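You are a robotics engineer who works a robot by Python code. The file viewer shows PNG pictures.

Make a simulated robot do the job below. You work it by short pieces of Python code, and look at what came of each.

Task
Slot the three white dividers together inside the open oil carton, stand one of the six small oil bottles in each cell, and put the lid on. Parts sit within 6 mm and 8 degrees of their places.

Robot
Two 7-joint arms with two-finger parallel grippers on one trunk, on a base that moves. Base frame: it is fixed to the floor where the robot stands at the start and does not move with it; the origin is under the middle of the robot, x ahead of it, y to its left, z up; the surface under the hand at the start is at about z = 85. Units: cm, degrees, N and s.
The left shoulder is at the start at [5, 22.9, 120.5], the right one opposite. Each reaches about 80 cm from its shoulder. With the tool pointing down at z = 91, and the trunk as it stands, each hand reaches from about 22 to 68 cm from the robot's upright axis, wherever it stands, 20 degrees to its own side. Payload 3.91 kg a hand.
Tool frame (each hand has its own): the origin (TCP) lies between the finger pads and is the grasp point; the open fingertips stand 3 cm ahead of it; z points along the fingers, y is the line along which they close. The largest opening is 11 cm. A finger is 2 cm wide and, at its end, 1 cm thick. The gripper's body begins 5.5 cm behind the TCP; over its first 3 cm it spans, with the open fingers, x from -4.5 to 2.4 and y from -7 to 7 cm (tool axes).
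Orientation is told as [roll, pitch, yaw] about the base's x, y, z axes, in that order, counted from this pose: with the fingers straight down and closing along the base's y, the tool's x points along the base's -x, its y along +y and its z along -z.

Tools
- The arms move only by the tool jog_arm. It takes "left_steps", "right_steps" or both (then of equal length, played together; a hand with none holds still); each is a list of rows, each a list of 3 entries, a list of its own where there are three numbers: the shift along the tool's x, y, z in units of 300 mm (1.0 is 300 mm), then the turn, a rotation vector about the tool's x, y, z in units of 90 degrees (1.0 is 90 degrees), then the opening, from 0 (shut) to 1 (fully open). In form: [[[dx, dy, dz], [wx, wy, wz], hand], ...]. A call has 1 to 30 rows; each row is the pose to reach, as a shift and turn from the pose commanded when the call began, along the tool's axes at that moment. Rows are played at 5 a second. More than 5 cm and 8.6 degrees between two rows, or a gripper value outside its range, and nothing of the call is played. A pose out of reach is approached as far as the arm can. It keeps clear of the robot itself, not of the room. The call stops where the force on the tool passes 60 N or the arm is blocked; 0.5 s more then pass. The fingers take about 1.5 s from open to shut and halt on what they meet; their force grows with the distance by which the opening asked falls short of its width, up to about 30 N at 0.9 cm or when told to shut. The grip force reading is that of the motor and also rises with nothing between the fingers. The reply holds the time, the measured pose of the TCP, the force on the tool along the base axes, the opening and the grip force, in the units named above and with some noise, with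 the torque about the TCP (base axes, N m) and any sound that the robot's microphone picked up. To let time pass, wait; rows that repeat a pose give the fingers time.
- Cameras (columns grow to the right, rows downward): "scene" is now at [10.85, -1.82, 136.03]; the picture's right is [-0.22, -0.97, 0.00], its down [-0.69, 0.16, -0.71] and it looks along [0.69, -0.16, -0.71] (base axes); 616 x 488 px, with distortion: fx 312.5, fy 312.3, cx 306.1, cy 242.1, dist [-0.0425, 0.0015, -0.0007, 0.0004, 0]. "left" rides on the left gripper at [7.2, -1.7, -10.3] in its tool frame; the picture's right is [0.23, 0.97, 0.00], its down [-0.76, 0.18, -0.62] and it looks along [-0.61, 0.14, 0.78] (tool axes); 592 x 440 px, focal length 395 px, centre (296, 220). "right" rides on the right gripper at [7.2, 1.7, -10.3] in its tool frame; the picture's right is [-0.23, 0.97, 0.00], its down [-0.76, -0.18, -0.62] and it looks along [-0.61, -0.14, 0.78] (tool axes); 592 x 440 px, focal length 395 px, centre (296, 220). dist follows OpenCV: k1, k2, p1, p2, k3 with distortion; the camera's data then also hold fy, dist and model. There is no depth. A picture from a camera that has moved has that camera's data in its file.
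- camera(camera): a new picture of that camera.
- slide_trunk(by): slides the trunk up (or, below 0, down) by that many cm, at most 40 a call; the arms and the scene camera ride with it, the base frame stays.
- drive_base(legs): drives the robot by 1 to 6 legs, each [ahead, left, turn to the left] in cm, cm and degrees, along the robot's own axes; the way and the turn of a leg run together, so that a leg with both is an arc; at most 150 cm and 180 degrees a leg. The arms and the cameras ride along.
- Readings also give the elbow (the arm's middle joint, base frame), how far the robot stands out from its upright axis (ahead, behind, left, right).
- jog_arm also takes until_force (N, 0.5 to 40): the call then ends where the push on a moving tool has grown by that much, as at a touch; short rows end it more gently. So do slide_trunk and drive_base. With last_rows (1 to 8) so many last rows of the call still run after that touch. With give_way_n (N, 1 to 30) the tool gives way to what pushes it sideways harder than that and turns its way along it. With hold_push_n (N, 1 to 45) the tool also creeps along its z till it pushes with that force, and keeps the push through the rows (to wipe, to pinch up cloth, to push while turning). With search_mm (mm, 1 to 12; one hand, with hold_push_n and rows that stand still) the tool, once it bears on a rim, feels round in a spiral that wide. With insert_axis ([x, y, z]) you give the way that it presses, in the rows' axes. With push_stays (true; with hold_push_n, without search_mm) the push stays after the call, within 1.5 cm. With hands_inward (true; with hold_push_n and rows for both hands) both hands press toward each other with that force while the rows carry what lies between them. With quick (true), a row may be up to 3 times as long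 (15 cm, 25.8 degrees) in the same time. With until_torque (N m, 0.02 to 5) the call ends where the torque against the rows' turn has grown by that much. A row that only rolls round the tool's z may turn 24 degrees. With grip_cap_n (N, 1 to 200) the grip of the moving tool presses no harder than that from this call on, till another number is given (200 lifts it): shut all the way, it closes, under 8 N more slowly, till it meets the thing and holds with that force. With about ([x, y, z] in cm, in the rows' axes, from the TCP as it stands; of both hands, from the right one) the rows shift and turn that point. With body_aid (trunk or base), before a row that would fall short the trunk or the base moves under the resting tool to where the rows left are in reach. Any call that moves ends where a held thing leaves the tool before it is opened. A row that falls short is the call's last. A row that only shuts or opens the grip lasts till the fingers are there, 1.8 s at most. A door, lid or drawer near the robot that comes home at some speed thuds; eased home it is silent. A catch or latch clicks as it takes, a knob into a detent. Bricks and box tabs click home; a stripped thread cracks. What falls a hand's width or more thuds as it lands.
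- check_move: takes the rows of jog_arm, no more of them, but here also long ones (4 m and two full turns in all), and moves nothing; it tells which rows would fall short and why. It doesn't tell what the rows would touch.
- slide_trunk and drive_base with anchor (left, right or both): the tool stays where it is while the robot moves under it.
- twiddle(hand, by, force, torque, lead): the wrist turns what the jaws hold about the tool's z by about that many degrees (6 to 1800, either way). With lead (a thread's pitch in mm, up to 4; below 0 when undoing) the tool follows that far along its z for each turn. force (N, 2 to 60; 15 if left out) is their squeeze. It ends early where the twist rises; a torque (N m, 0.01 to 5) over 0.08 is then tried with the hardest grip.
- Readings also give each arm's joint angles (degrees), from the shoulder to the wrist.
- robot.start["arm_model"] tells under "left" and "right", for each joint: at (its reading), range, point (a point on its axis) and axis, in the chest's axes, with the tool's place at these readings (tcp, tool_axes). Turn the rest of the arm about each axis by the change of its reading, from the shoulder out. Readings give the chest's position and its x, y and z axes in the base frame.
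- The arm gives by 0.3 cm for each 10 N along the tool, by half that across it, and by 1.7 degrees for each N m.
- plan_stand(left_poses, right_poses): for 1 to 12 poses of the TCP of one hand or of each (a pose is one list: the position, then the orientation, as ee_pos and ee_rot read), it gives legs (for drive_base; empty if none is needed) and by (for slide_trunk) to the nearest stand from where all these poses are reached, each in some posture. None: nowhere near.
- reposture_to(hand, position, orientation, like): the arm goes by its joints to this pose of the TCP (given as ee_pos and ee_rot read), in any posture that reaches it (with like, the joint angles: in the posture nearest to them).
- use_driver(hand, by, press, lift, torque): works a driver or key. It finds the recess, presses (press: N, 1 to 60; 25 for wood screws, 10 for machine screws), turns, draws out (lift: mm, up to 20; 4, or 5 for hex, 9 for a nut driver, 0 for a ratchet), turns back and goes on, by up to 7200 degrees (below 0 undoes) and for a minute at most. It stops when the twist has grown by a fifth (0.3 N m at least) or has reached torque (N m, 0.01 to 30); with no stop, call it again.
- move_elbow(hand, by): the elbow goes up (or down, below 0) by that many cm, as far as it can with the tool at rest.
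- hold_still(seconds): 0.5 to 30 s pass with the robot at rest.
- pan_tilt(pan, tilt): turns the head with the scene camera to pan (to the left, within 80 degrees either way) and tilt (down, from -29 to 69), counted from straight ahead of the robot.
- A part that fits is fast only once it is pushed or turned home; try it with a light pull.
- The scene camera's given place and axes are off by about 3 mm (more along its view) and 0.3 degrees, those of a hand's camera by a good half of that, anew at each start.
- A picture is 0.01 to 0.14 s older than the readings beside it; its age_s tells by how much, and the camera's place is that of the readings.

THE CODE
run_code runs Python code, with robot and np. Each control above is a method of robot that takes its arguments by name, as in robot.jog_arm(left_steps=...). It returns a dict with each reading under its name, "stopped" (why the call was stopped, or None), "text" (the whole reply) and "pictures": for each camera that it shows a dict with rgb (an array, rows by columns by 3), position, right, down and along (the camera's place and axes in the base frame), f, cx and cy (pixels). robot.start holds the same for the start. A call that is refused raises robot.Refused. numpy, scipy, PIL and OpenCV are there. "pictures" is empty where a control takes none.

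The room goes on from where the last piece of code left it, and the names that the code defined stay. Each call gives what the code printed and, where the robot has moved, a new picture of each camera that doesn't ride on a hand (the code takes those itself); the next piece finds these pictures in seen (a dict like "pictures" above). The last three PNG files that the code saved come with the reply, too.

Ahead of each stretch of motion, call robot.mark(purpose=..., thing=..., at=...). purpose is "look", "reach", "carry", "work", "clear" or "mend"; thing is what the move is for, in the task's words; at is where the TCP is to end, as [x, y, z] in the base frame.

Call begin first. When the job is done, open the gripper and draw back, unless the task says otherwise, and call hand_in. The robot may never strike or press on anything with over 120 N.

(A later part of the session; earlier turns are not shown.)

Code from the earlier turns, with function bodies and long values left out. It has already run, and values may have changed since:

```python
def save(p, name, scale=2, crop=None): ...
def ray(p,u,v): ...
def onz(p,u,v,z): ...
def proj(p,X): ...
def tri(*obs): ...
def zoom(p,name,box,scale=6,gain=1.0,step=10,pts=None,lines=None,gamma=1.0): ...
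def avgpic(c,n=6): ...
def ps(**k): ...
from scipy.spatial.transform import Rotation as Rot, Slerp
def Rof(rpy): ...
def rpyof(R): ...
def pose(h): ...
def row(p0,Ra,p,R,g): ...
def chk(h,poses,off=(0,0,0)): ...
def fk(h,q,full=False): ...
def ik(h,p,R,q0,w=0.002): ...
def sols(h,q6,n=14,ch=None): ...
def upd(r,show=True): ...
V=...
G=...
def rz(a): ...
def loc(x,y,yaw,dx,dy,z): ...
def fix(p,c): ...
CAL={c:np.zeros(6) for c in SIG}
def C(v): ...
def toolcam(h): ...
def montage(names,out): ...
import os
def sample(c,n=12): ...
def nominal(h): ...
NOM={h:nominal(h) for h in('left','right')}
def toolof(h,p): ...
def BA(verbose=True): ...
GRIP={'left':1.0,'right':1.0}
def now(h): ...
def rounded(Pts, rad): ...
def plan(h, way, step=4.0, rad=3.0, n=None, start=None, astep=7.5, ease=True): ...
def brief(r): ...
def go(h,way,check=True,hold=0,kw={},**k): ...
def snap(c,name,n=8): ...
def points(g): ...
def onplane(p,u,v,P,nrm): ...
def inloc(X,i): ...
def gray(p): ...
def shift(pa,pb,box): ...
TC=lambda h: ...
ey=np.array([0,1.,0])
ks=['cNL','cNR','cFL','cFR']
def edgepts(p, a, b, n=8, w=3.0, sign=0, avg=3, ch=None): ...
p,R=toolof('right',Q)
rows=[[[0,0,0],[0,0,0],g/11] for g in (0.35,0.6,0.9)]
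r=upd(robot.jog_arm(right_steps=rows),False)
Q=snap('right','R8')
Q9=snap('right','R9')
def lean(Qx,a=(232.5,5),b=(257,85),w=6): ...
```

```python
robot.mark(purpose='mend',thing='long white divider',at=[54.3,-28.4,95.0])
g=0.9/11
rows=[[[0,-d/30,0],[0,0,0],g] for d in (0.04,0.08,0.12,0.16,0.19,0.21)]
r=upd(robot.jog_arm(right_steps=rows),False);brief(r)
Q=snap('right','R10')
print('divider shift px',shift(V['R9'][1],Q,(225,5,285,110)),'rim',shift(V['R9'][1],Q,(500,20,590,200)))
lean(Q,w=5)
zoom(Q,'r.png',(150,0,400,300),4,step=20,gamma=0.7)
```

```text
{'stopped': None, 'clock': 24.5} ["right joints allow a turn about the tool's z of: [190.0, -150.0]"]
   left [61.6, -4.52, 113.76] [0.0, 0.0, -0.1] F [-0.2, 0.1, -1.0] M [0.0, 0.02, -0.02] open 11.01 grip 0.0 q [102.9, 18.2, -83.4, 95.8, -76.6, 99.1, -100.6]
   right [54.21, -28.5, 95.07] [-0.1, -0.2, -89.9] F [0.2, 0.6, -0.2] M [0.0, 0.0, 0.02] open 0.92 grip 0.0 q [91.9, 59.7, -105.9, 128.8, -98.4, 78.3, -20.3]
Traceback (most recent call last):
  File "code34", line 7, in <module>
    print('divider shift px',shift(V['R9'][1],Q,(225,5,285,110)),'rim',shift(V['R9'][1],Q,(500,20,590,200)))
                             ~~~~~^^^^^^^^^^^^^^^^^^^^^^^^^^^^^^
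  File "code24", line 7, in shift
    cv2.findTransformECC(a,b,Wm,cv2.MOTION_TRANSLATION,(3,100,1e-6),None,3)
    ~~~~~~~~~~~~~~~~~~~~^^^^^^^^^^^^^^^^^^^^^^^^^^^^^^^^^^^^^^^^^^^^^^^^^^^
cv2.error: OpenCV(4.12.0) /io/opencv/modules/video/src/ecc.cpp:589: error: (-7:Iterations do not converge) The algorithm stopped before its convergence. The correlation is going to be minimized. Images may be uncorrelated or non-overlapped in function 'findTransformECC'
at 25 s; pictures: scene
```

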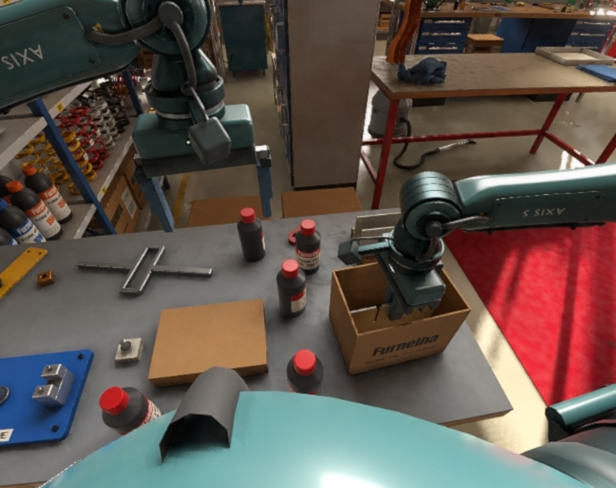

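```python
Q=snap('right','R10')
zoom(V['R9'][1],'a.png',(200,0,340,300),4,step=20,gamma=0.7);zoom(Q,'b.png',(200,0,340,300),4,step=20,gamma=0.7);montage(['a.png','b.png'],'m1.png');os.remove('a.png');os.remove('b.png')
c=TC('right')
for nm in('R7','R9','R10'):
    Qx=V[nm][1];e=edgepts(Qx,(564,5),(526,225),4,12,0,ch=None) 
    e=edgepts(Qx,(562,5),(527,225),4,12,-1,ch=(-1,0,1))
    print(nm,'rim',np.array([onplane(c,u,v,np.array([0,0,-3.05]),np.array([0,0,1.])) for u,v in e])[:,1])
```

```text
R7 rim [5.8  5.8  5.8  5.79]
R9 rim [5.8  5.81 5.8  5.8 ]
R10 rim [5.96 5.99 6.   6.  ]
at 25 s; pictures: m1.png
```

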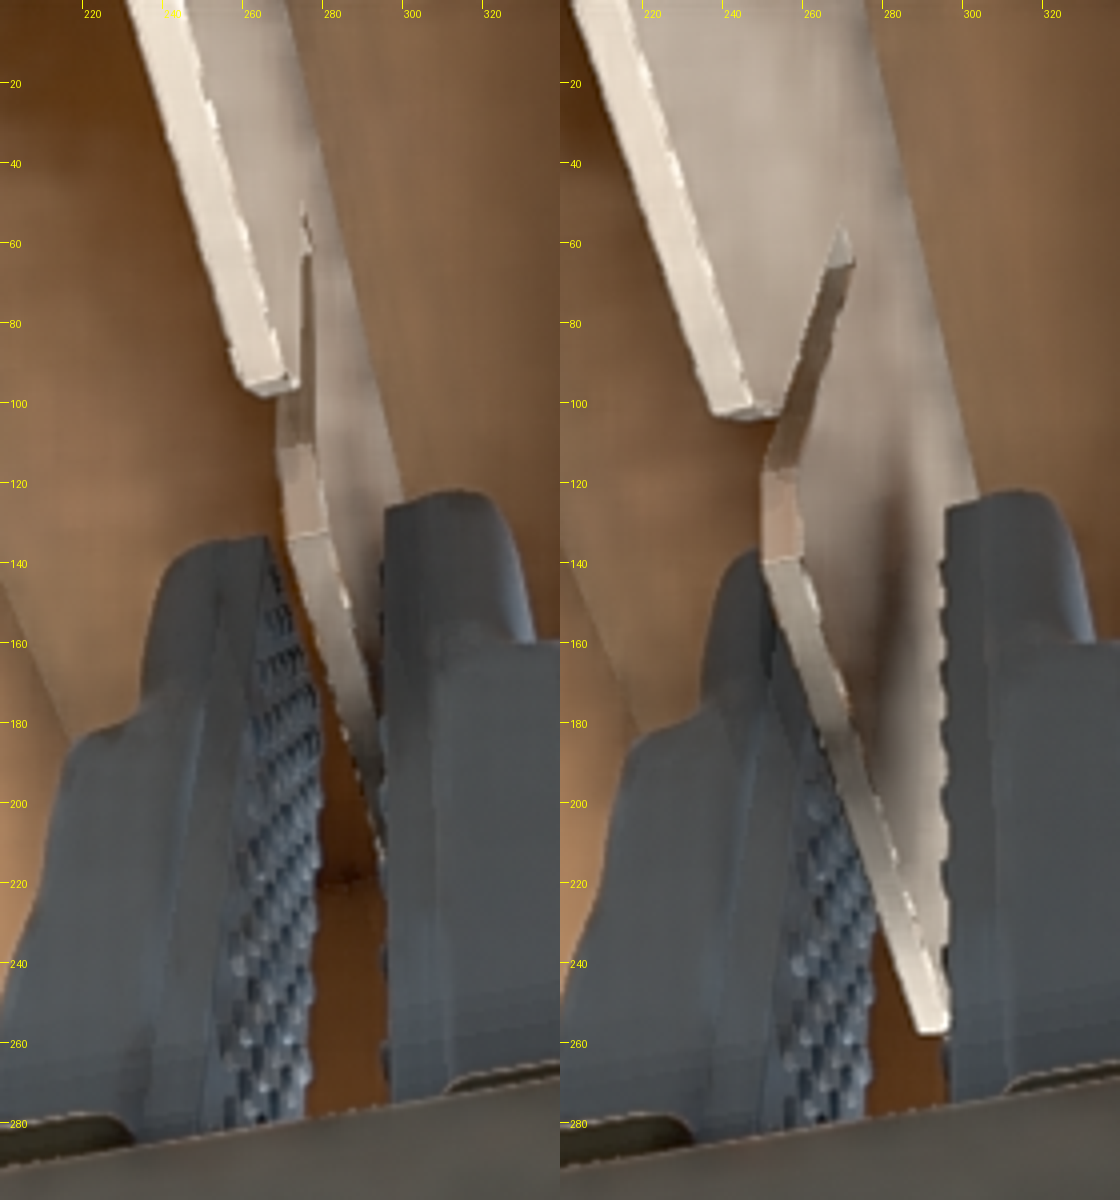

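```python
rows=[[[0,d/30,0],[0,0,0],g/11] for d,g in ((0.06,0.48),(0.12,0.48),(0.17,0.48),(0.21,0.48),(0.21,0.48),(0.21,0.48),(0.21,0.48),(0.21,0.48))]
r=upd(robot.jog_arm(right_steps=rows),False);GRIP['right']=0.48/11;brief(r)
Q=snap('right','R11')
def lean(Qx,w=14):
    c=TC('right')
    eT=edgepts(Qx,(219,5),(246,88),5,w,+1 if False else -1);eB=edgepts(Qx,(272,5),(298,115),5,5,0)
    T=np.array([onplane(c,u,v,np.array([0,0,-.2]),np.array([0,0,1.])) for u,v in eT]);B=np.array([onplane(c,u,v,np.array([0,0,9.8]),np.array([0,0,1.])) for u,v in eB])
    print('top centre y',T[:,1]+.13,' foot centre y',B[:,1]-.15)
for nm in('R7','R9','R10','R11'): print(nm);lean(V[nm][1])
zoom(Q,'r.png',(150,0,400,300),4,step=20,gamma=0.7)
```

```text
{'stopped': None, 'clock': 27.0} ["right joints allow a turn about the tool's z of: [190.0, -150.0]"]
   left [61.6, -4.52, 113.76] [0.0, 0.0, -0.1] F [1.2, -0.1, 0.3] M [0.01, 0.03, 0.05] open 11.01 grip 0.1 q [102.9, 18.2, -83.4, 95.8, -76.6, 99.1, -100.6]
   right [54.51, -28.46, 95.11] [-0.1, -0.2, -89.9] F [0.2, -1.2, 0.2] M [-0.03, -0.03, -0.02] open 0.49 grip 0.1 q [91.9, 59.7, -105.9, 128.4, -98.3, 78.3, -20.7]
R7
top centre y [0.   0.01 0.01 0.   0.01]  foot centre y [0.01 0.03 0.   0.01 0.01]
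R9
top centre y [0.32 0.32 0.32 0.31 0.32]  foot centre y [ 0.02  0.02  0.01 -0.    0.01]
R10
top centre y [-0.3 -0.3 -0.3 -0.3 -0.3]  foot centre y [0.21 0.22 0.22 0.22 0.22]
R11
top centre y [0.01 0.02 0.02 0.02 0.02]  foot centre y [0.02 0.03 0.01 0.01 0.02]
at 27 s; pictures: scene, r.png
```

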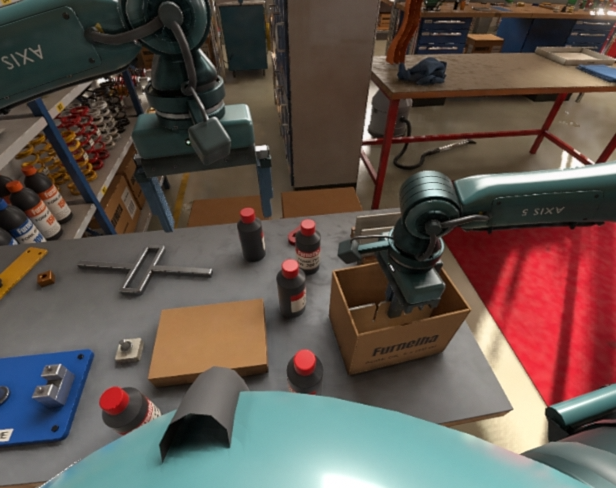

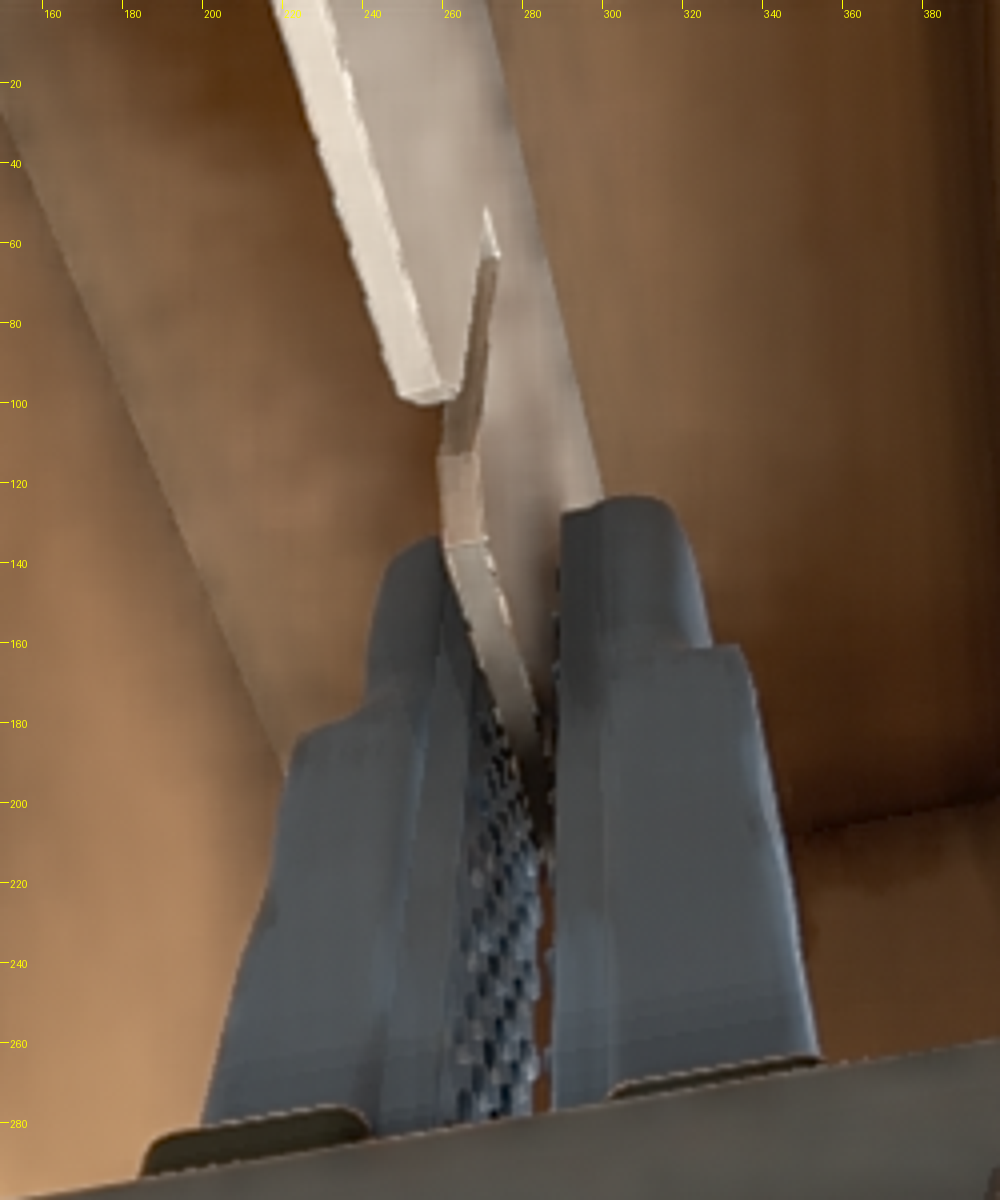

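```python
robot.mark(purpose='clear',thing='long white divider',at=[54.5,-28.4,104])
rows=[[[0,0,0],[0,0,0],1.1/11]]*4
r=upd(robot.jog_arm(right_steps=rows),False);GRIP['right']=1.1/11;brief(r)
Q=snap('right','R12');lean(Q)
zoom(Q,'r.png',(150,0,400,300),3,step=20,gamma=0.7)
```

```text
{'stopped': None, 'clock': 28.2} ["right joints allow a turn about the tool's z of: [190.0, -150.0]"]
   left [61.6, -4.52, 113.76] [0.0, 0.0, -0.1] F [0.4, 0.1, 0.2] M [0.01, -0.04, 0.01] open 11.01 grip 0.1 q [102.9, 18.2, -83.4, 95.8, -76.6, 99.1, -100.6]
   right [54.52, -28.47, 95.11] [-0.1, -0.2, -89.9] F [-0.7, 0.2, -0.3] M [0.01, 0.0, -0.01] open 1.1 grip 0.1 q [91.9, 59.7, -105.9, 128.4, -98.3, 78.3, -20.7]
top centre y [0.01 0.01 0.02 0.02 0.02]  foot centre y [0.02 0.03 0.01 0.01 0.02]
at 28 s; pictures: scene, r.png
```

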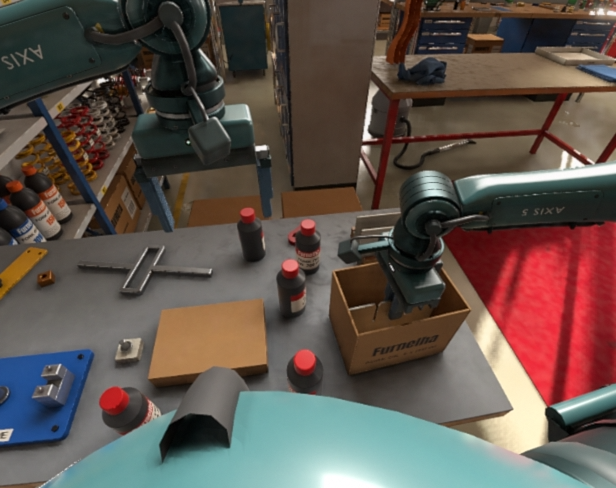

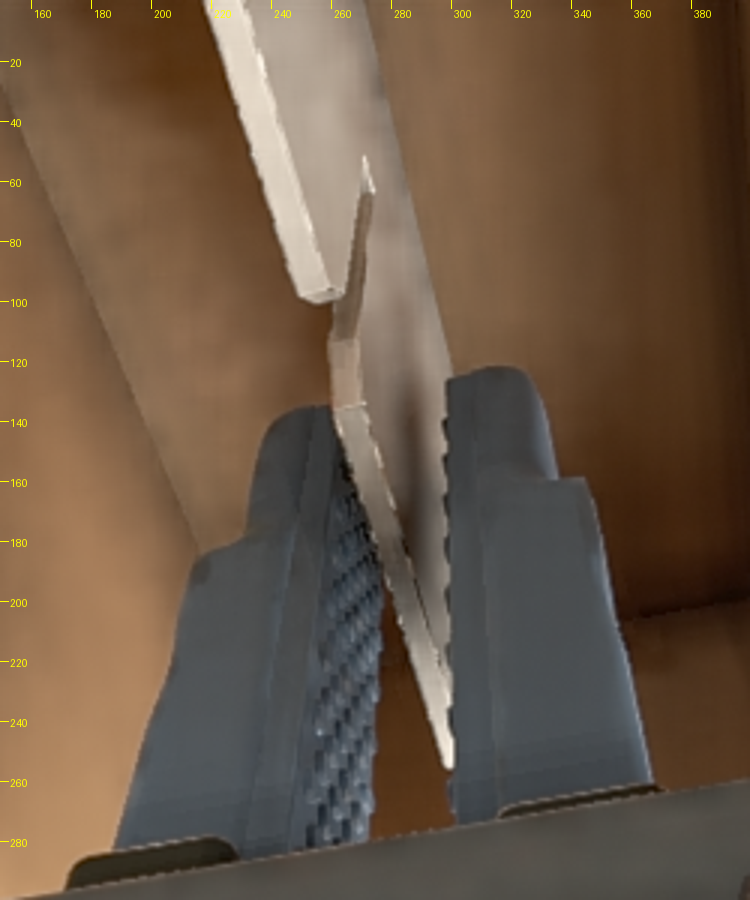

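```python
def now(h,w=0.35):
    # blend of the camera-derived pose and the TCP reading
    p,R=toolof(h,robot.camera(camera=h)['pictures'][h]);p2,R2=pose(h)
    return w*p+(1-w)*p2, Slerp([0,1],Rot.from_matrix([R2,R]))(0.5).as_matrix()
c=TC('right');print('far end in tool',onplane(c,299,256,np.array([0,0,-.13]),np.array([0,0,1.])))
p,R=now('right');LONG=p.copy();print(p,rpyof(R))
OFF=2.2
def sgrasp(i,z): return loc(G['d%dx'%i],G['d%dy'%i],G['d%dyaw'%i],0,-OFF,z)
yw=-95.0
rows,poses=plan('right',[([p[0],p[1],100],R,2.6/11),([p[0],p[1],104.5],R,None),(sgrasp(1,104.5),[0,0,yw],None),(sgrasp(1,100.3),[0,0,yw],None)],step=2.6,rad=[0.5,3,3])
for (a,b),rw in zip(poses,rows): print(a,round(rw[2]*11,1))
print(robot.check_move(right_steps=rows)['text'])
robot.mark(purpose='reach',thing='first short white divider',at=list(sgrasp(1,95.1)))
r=upd(robot.jog_arm(right_steps=rows),False);GRIP['right']=rows[-1][2];brief(r)
Q=snap('right','R13');pt=points(G);p,R=toolof('right',Q);print(p,rpyof(R))
zoom(Q,'r.png',(0,0,592,440),2,step=40,gamma=0.8,lines=[proj(C('R13'),[pt['d%dR'%i],(pt['d%dR'%i]+pt['d%dL'%i])/2]) for i in (1,2)])
```

```text
far end in tool [-2.36 -0.11 -0.13]
[ 54.48 -28.48  95.15] [ -0.05  -0.13 -89.9 ]
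[ 54.48 -28.48  96.59] 1.5
[ 54.48 -28.48  98.99] 2.3
[ 54.48 -28.48 101.39] 2.6
[ 54.91 -28.69 103.68] 2.6
[ 56.86 -29.69 104.49] 2.6
[ 59.   -30.77 104.5 ] 2.6
[ 61.14 -31.86 104.5 ] 2.6
[ 63.28 -32.95 104.5 ] 2.6
[ 65.43 -34.03 104.5 ] 2.6
[ 67.57 -35.12 104.5 ] 2.6
[ 69.5  -36.1  103.64] 2.6
[ 70.08 -36.39 101.38] 2.6
[ 70.08 -36.39 100.3 ] 2.6
every row is in reach
{'stopped': None, 'clock': 31.2} ["right joints allow a turn about the tool's z of: [220.0, -120.0]"]
   left [61.6, -4.53, 113.75] [0.0, 0.0, -0.1] F [-0.5, -0.4, -0.5] M [0.0, -0.01, 0.01] open 11.01 grip 0.0 q [103.1, 18.1, -83.3, 95.7, -76.4, 99.3, -100.6]
   right [70.1, -36.4, 100.27] [0.3, 0.3, -94.9] F [0.5, 0.1, 0.2] M [-0.02, 0.03, -0.01] open 2.59 grip 0.0 q [96.7, 53.2, -101.1, 91.3, -86.1, 83.8, -47.7]
[ 70.05 -36.29 100.12] [  0.31   0.16 -94.71]
at 31 s; pictures: scene, r.png
```

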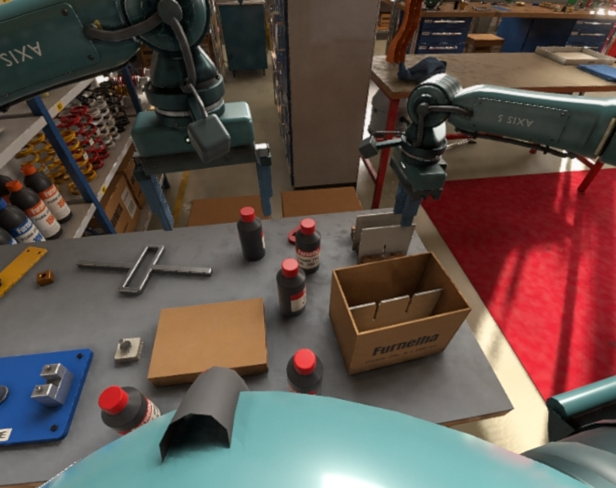

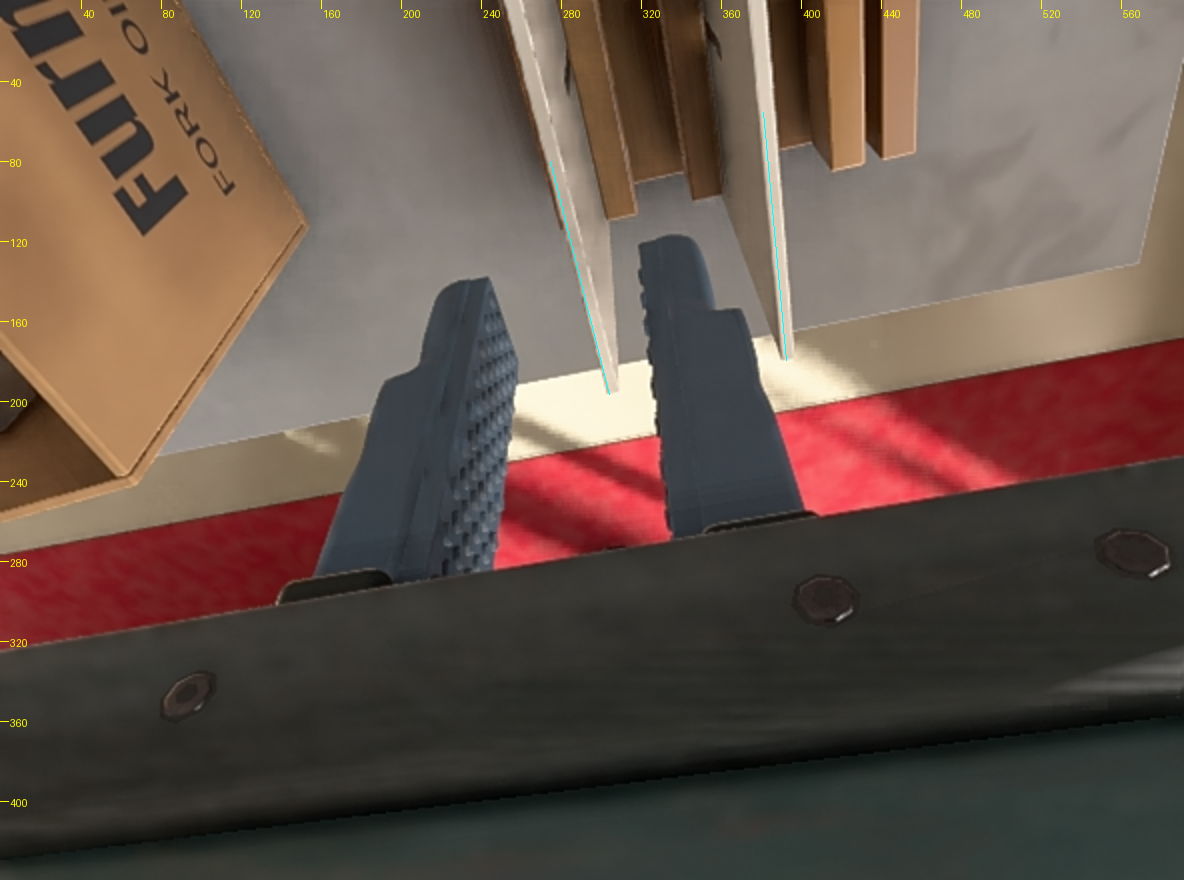

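```python
def sline(Q,v,i):
    c=C(v);pt=points(G)
    a,b=proj(c,[pt['d%dL'%i]*0.62+pt['d%dR'%i]*0.38,pt['d%dL'%i]*0.15+pt['d%dR'%i]*0.85])
    e=edgepts(Q,a-[3,0],b-[3,0],6,5,-1);W=np.array([onz(c,u,v_,G['dz']) for u,v_ in e])
    return e,np.array([inloc(w,i) for w in W])
e,Wl=sline(Q,'R13',1);print(e,Wl)
p,R=toolof('right',Q);pn,Rn=now('right')
k=np.polyfit(Wl[:,1],Wl[:,0]+0.14,1);print(k,'dyaw',-np.degrees(k[0]))
dx=np.polyval(k,-OFF)
tg=loc(G['d1x'],G['d1y'],G['d1yaw'],dx,-OFF,95.1)+(pn-p)*[1,1,0.5];print(tg)
rows,_=plan('right',[(tg,[0,0,-95.0],1.6/11)],step=1.8)
rows.append([rows[-1][0],rows[-1][1],1.6/11]);rows.append([rows[-1][0],rows[-1][1],0.0])
if abs(dx)<0.25:
    r=upd(robot.jog_arm(right_steps=rows),False);GRIP['right']=0;brief(r)
    Q=snap('right','R14');p,R=toolof('right',Q);print(p,rpyof(R))
    zoom(Q,'r.png',(150,0,400,300),4,step=20,gamma=0.8)
```

```text
[[263.21  44.2 ]
 [269.47  68.64]
 [276.22  92.96]
 [282.84 117.31]
 [289.34 141.69]
 [295.72 166.1 ]] [[-0.07  1.34 95.3 ]
 [-0.08  0.46 95.3 ]
 [-0.06 -0.48 95.3 ]
 [-0.05 -1.49 95.3 ]
 [-0.04 -2.59 95.3 ]
 [-0.03 -3.79 95.3 ]]
[-0.01  0.08] dyaw 0.5066900766567163
[ 70.2  -36.47  95.15]
{'stopped': None, 'clock': 32.8} ["right joints allow a turn about the tool's z of: [220.0, -120.0]"]
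   left [61.59, -4.52, 113.76] [0.0, 0.0, -0.1] F [-0.4, -1.0, -0.5] M [-0.03, 0.01, 0.0] open 11.01 grip 0.0 q [103.1, 18.1, -83.3, 95.7, -76.4, 99.3, -100.6]
   right [70.24, -36.51, 95.26] [0.1, -0.4, -95.2] F [-1.2, 0.0, 0.1] M [-0.02, 0.04, 0.04] open 0.25 grip 30.1 q [91.3, 52.0, -102.6, 89.5, -89.3, 78.6, -47.5]
[ 70.22 -36.6   95.23] [  0.01  -0.44 -95.22]
at 33 s; pictures: scene, r.png
```

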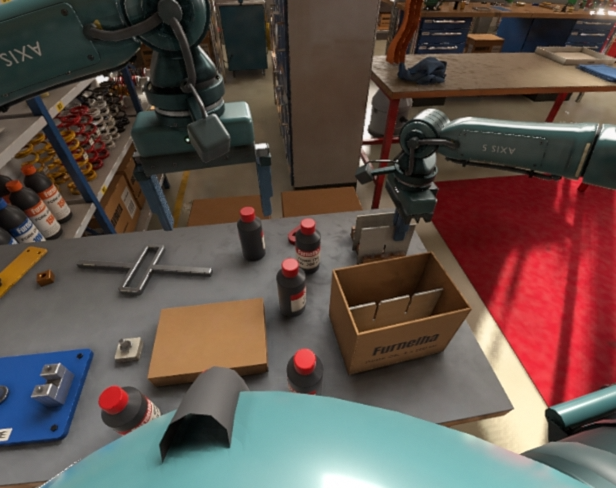

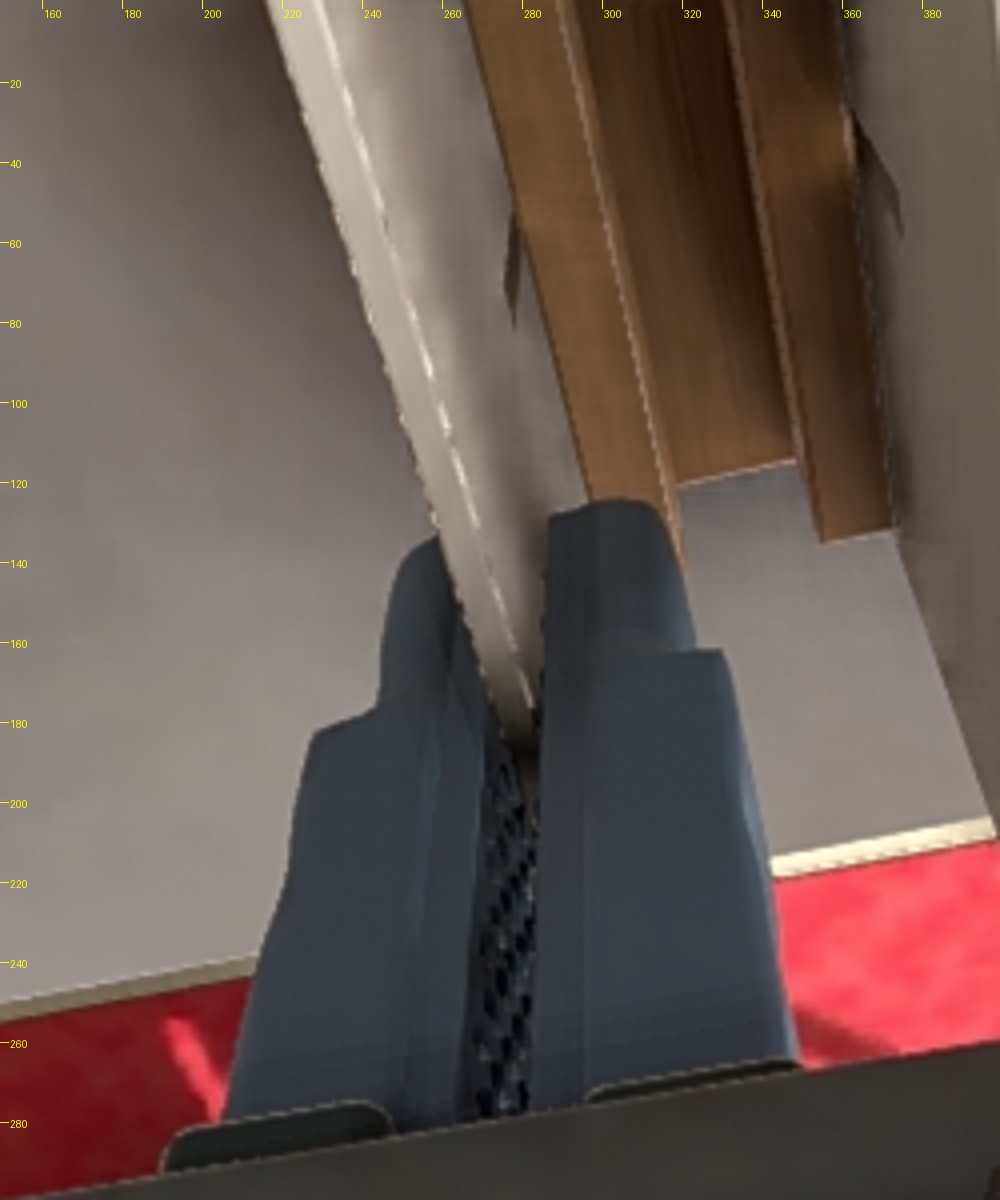

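```python
c=TC('right');print([onplane(c,*uv,ey*0.14,ey) for uv in((275.5,70),(278,81.5))])
p,R=now('right');sx=2.3
tx,ty=54.5+sx,-28.44-2.87
robot.mark(purpose='carry',thing='first short white divider',at=[tx,ty,95.1])
r=go('right',[([p[0],p[1],100],R,None),([p[0],p[1],105],R,None),([p[0]-1,p[1]+.3,111],[0,0,-75],None),([tx,ty,111],[0,0,-5],None),([tx,ty,108.8],[0,0,0.05],None)],step=2.8,rad=[1,1,3,2],hold=1)
Q=snap('right','R15');Sq=snap('scene','S5');pt=points(G)
zoom(Q,'r.png',(0,0,592,440),2,step=40,gamma=0.8,pts=proj(C('R15'),[pt[k] for k in ks]))
zoom(Sq,'s.png',(322,200,492,380),7,gamma=0.8)
```

```text
[array([2.41, 0.14, 5.  ]), array([2.02, 0.14, 4.85])]
{'stopped': None, 'clock': 36.8} ["right joints allow a turn about the tool's z of: [290.0, -50.0]"]
   left [61.62, -4.53, 113.77] [0.0, 0.0, -0.1] F [0.1, -0.8, -0.3] M [0.0, -0.01, 0.01] open 11.01 grip 0.0 q [102.9, 18.2, -83.4, 95.8, -76.6, 99.1, -100.6]
   right [56.63, -31.31, 108.83] [0.2, 0.1, 0.0] F [0.7, 0.4, 0.2] M [-0.04, 0.03, -0.01] open 0.22 grip 30.2 q [103.8, 63.5, -90.9, 123.1, -78.3, 96.1, -119.8]
   tool by camera [ 56.63 -31.29 108.83] [0.19 0.08 0.06] 19 rows
at 37 s; pictures: scene, r.png, s.png
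```

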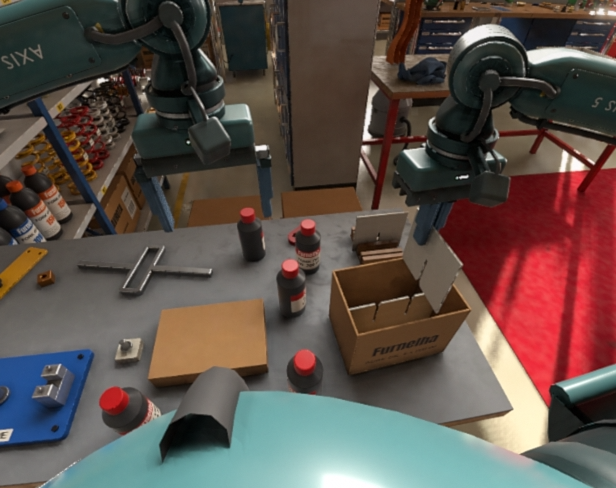

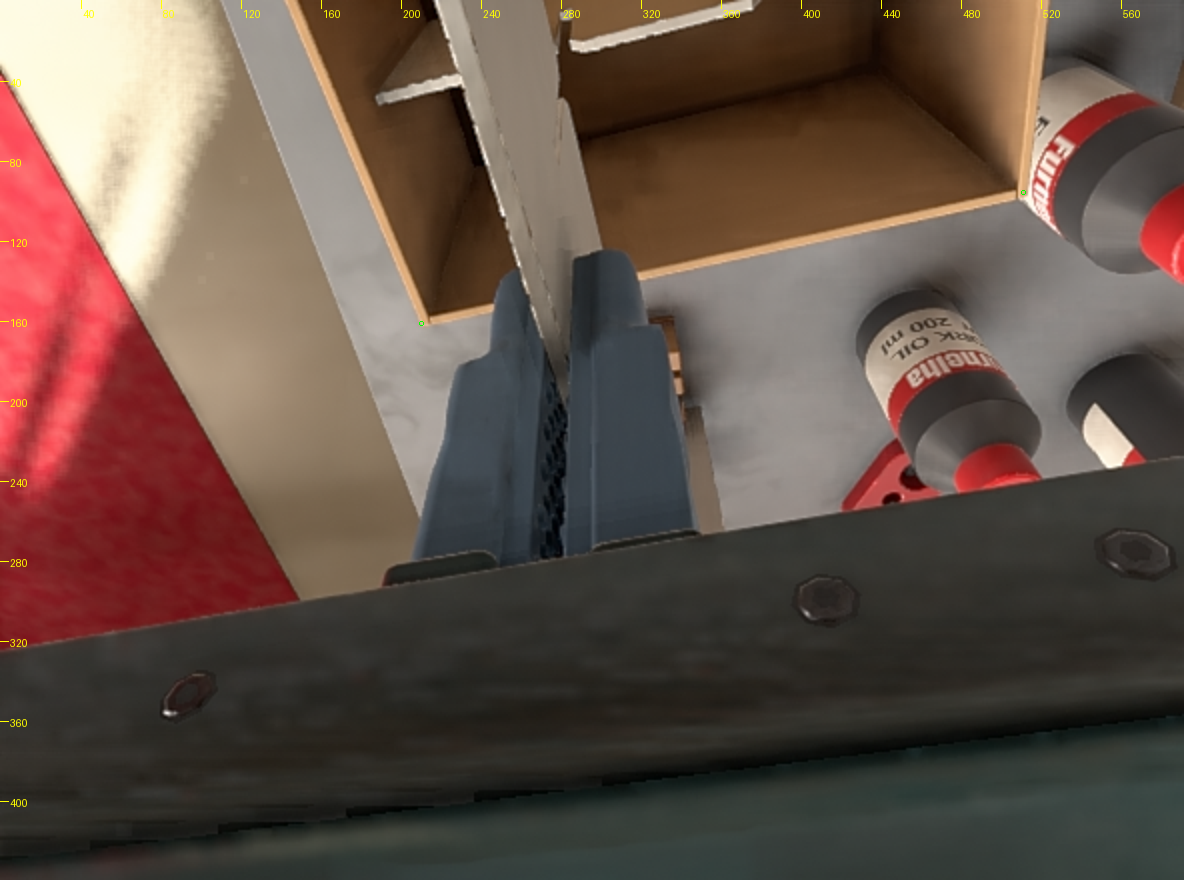

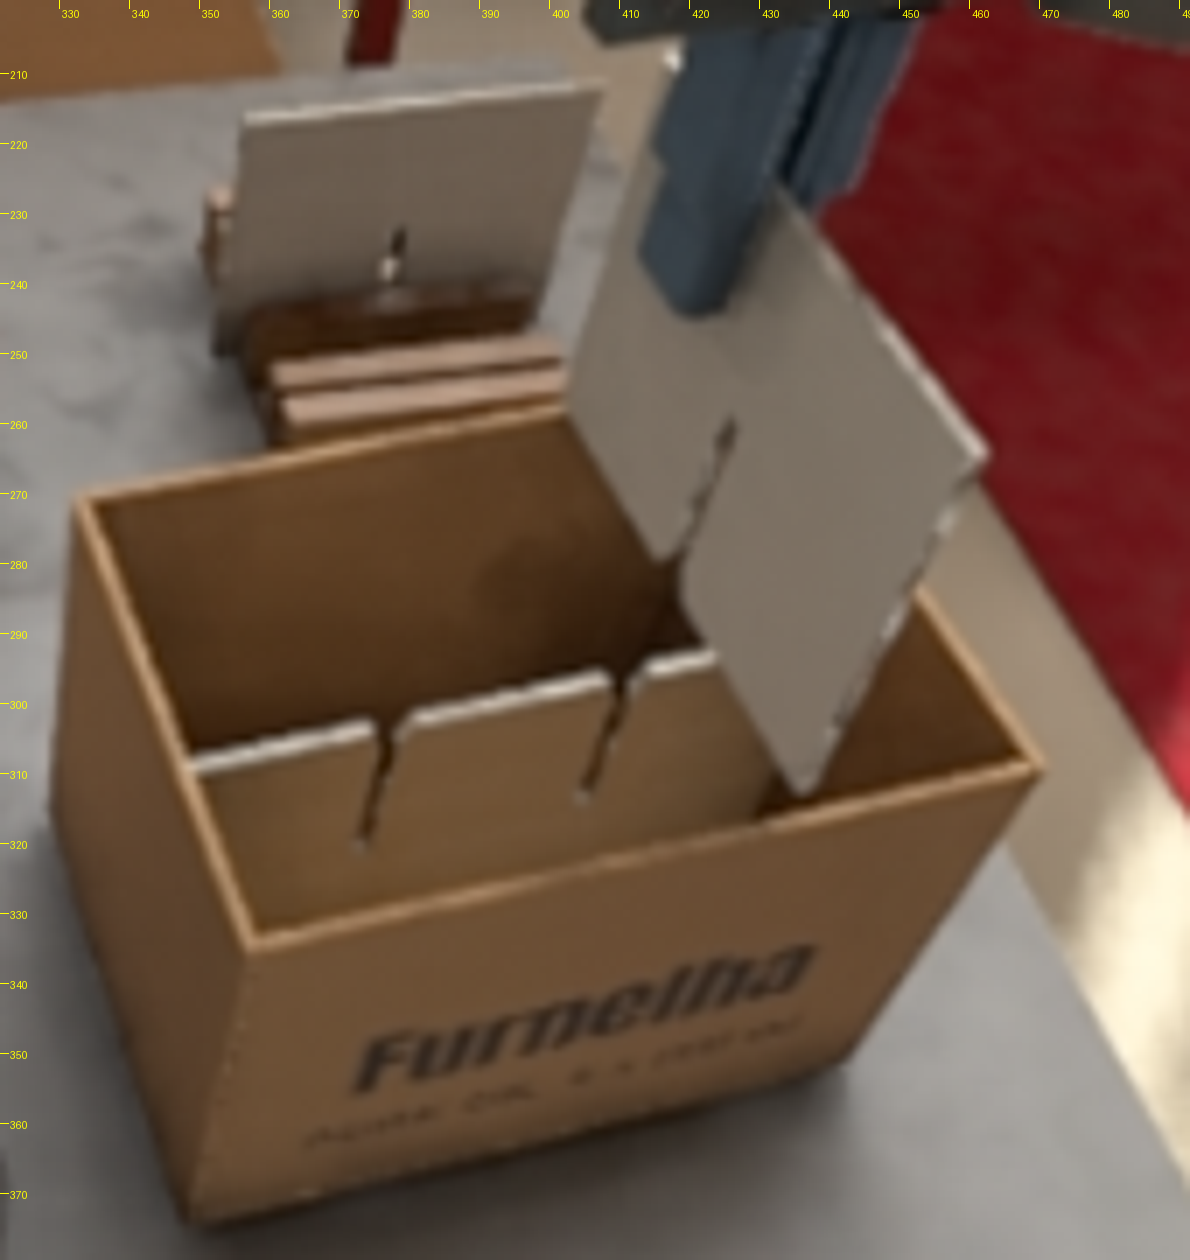

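```python
zoom(Q,'r.png',(255,0,390,95),10,gamma=0.8)
zoom(Q,'r2.png',(165,0,260,175),7,gamma=0.8)
zoom(Q,'r3.png',(420,0,535,115),9,gamma=0.8)
```

```text
at 37 s; pictures: r.png, r2.png, r3.png
```

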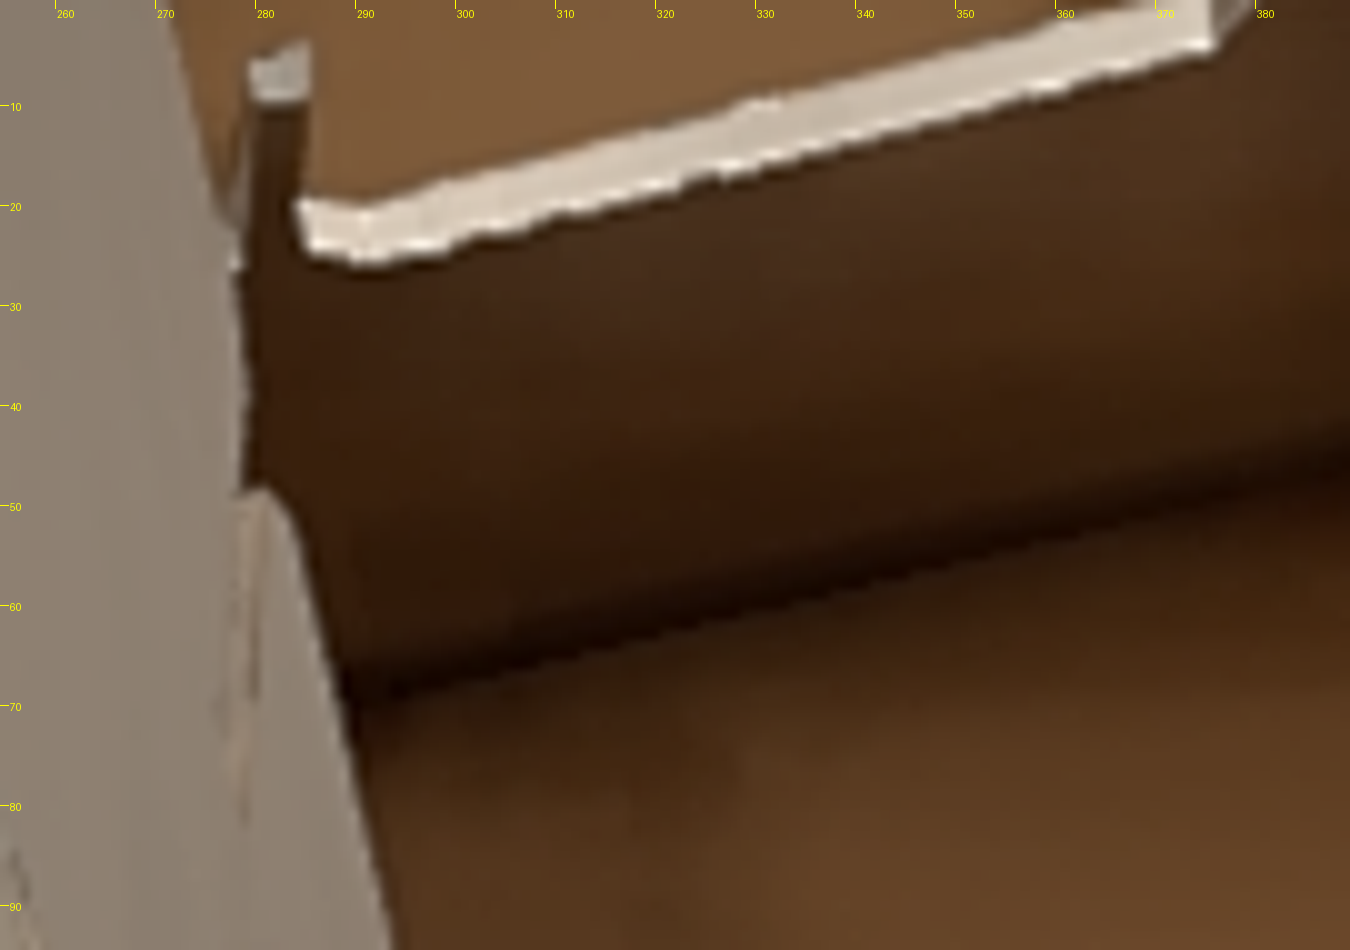

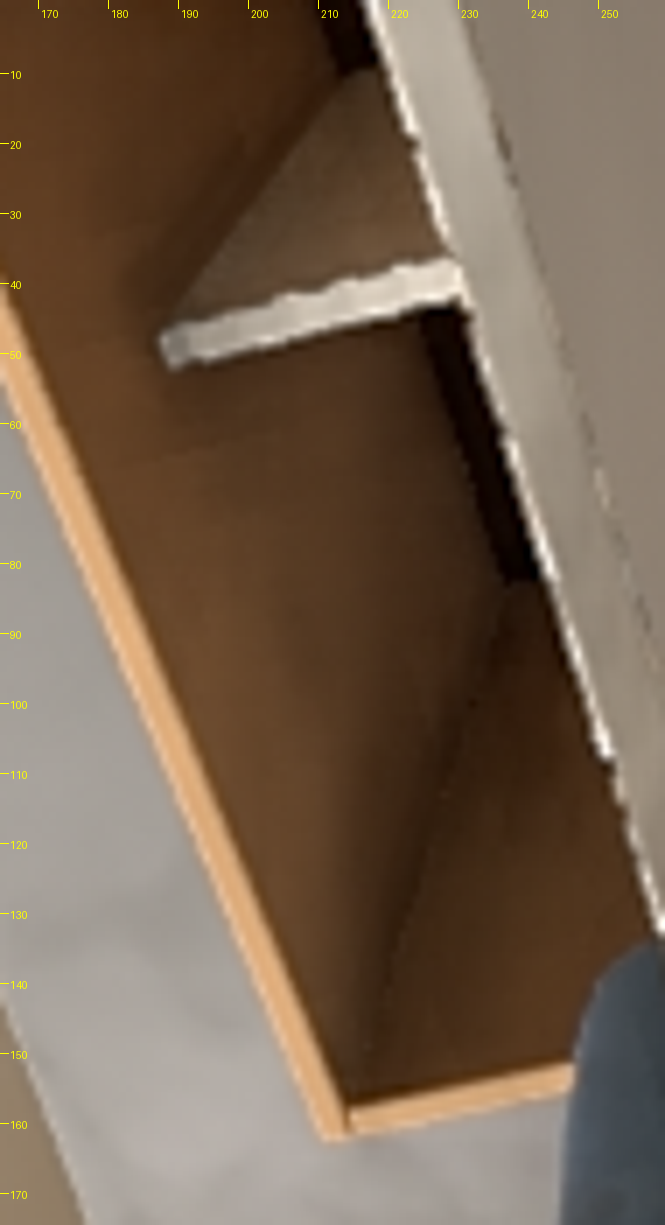

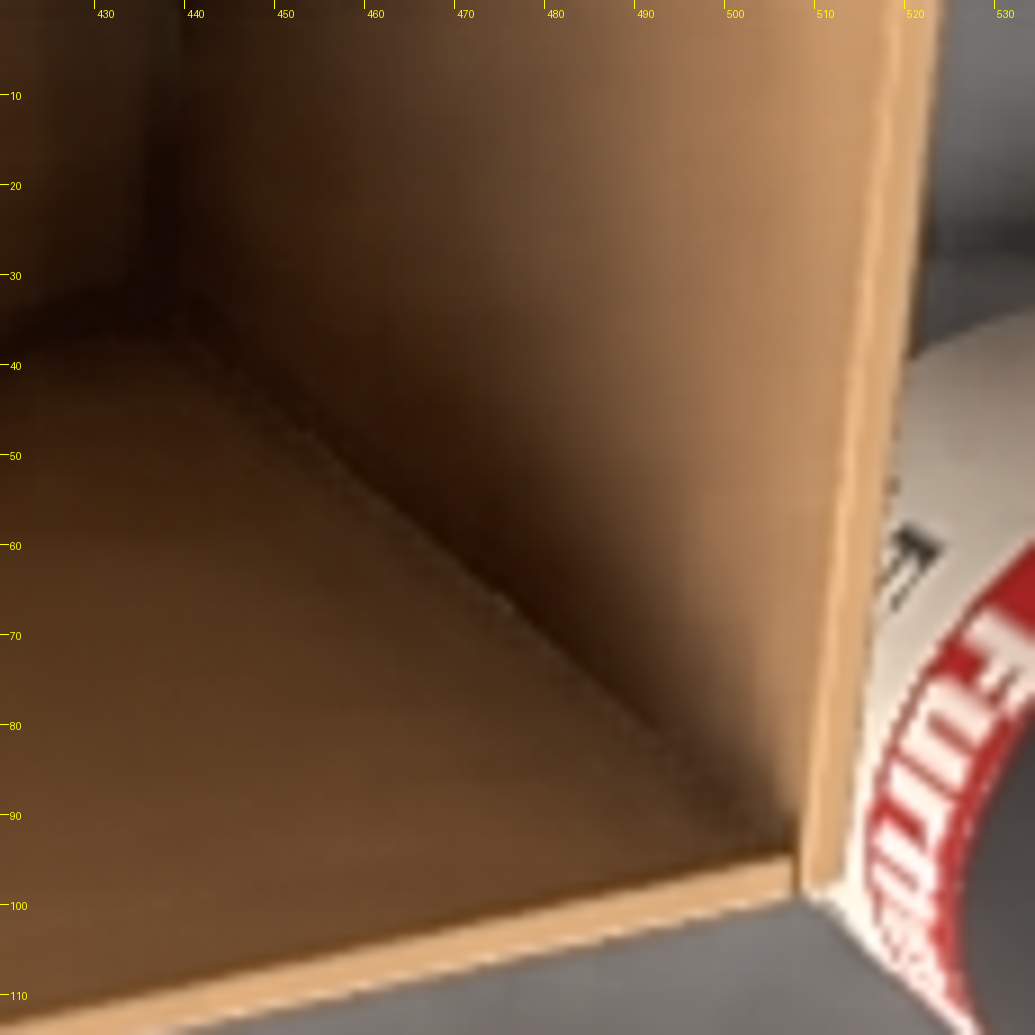

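```python
c=C('R15');p,R=toolof('right',Q);print('tool',p,rpyof(R))
zt=95.15
for n,uv,z in[('right end',(188.2,49.5),zt),('top',(225,40),zt),('top',(300,21),zt),('top',(340,10.3),zt),('L flare',(375.5,1.5),zt),('R flare top',(292,22.7),zt),('slot left wall',(284.5,22),zt-.8),('bottom left',(285.3,6.5),zt-5.15),('bottom right',(279.4,7.5),zt-5.15),
   ('FRo',(210.6,162.6),G['cz']),('FLo',(513,98.3),G['cz']),('FRi',(213.5,157.5),G['cz']),('FLi',(508,94.3),G['cz'])]:
    print(n,onz(c,*uv,z))
e1=edgepts(Q,(298,18),(360,2),8,2,0);e2=edgepts(Q,(298,24.5),(372,4.8),8,2,0);e3=edgepts(Q,(194,45),(224,37),4,2,0);e4=edgepts(Q,(194,50.8),(224,43.5),4,2,0)
for e in(e1,e2,e3,e4): print(np.array([onz(c,*uv,zt) for uv in e])[:,0])
t=TC('right');ez=np.array([0,0,1.])
for n,uv,z in[('far wall flare start',(281.2,48.2),9.1),('far flare corner',(284.3,52.5),9.9),('near flare corner',(277.3,24),9.9),('slot top near',(275.7,70),4.8),('slot top far',(278.6,82),4.8)]:
    X=onplane(t,*uv,ez*z,ez);print(n,X,p+R@X)
eB=edgepts(Q,(285.5,58),(298.5,116),5,3,0);B=np.array([onplane(t,*uv,ez*9.9,ez) for uv in eB]);print('bottom +y edge',B[:,1],(p+B@R.T)[:,1])
eT=edgepts(Q,(218.5,5),(256,125),6,3,-1);T=np.array([onplane(t,*uv,ez*-.1,ez) for uv in eT]);print('top -y edge',T[:,1],T[:,0])
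```

```text
tool [ 56.63 -31.25 108.82] [0.18 0.06 0.11]
right end [ 54.58 -36.63  95.15]
top [ 54.57 -34.42  95.15]
top [ 54.58 -30.09  95.15]
top [ 54.55 -27.87  95.15]
L flare [ 54.56 -25.95  95.15]
R flare top [ 54.56 -30.54  95.15]
slot left wall [ 54.59 -30.98  94.35]
bottom left [ 54.57 -30.98  90.  ]
bottom right [ 54.54 -31.37  90.  ]
FRo [ 60.36 -36.96  98.05]
FLo [ 60.35 -19.55  98.05]
FRi [ 60.07 -36.66  98.05]
FLi [ 60.05 -19.83  98.05]
[54.41 54.42 54.41 54.42 54.4  54.41 54.4  54.4 ]
[54.72 54.71 54.72 54.72 54.71 54.71 54.71 54.7 ]
[54.44 54.42 54.42 54.42]
[54.72 54.73 54.72 54.73]
far wall flare start [2.07 0.18 9.1 ] [ 54.56 -31.05  99.72]
far flare corner [1.64 0.2  9.9 ] [ 54.98 -31.02  98.92]
near flare corner [2.93 0.19 9.9 ] [ 53.69 -31.03  98.92]
slot top near [2.46 0.17 4.8 ] [ 54.16 -31.07 104.02]
slot top far [2.01 0.16 4.8 ] [ 54.62 -31.08 104.02]
bottom +y edge [0.18 0.19 0.17 0.17 0.17] [-31.04 -31.04 -31.05 -31.05 -31.05]
top -y edge [-0.16 -0.15 -0.16 -0.16 -0.16 -0.16] [5.62 5.11 4.56 3.97 3.34 2.65]
at 37 s; pictures: none, as the robot has not moved
```

```python
p,R=toolof('right',Q)
rows=[row(p,R,[56.75,-31.15,z],Rof([0,0,0.05]),0) for z in (108.6,108.3,108.0,107.7,107.3,106.8,106.3,105.8,105.6)]
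r=upd(robot.jog_arm(right_steps=rows,until_force=2.5),False);brief(r)
Q=snap('right','R16');print(toolof('right',Q)[0],rpyof(toolof('right',Q)[1]))
zoom(Q,'r.png',(255,0,405,100),9,gamma=0.8)
zoom(Q,'r2.png',(120,0,592,230),3,step=20,gamma=0.8)
```

```text
{'stopped': "stopped in row 5 (right hand): the force on the tool changed by as much as was asked; the commanded pose now lies on the row's line, as far along as the tool got", 'clock': 38.4} ["right joints allow a turn about the tool's z of: [290.0, -50.0]", "stopped in row 5 (right hand): the force on the tool changed by as much as was asked; the commanded pose now lies on the row's line, as far along as the tool got"]
   left [61.59, -4.52, 113.76] [0.0, 0.0, -0.1] F [-0.5, -0.2, 0.4] M [-0.04, 0.03, 0.0] open 11.01 grip 0.1 q [102.9, 18.2, -83.4, 95.8, -76.6, 99.1, -100.6]
   right [56.95, -31.16, 107.87] [0.2, 0.1, -0.1] F [-0.1, -0.3, 0.7] M [-0.01, -0.01, 0.0] open 0.22 grip 29.9 q [102.6, 63.3, -91.2, 123.1, -79.6, 95.1, -119.7]
[ 56.87 -31.2  107.92] [ 0.17 -0.02  0.  ]
at 38 s; pictures: scene, r.png, r2.png
```

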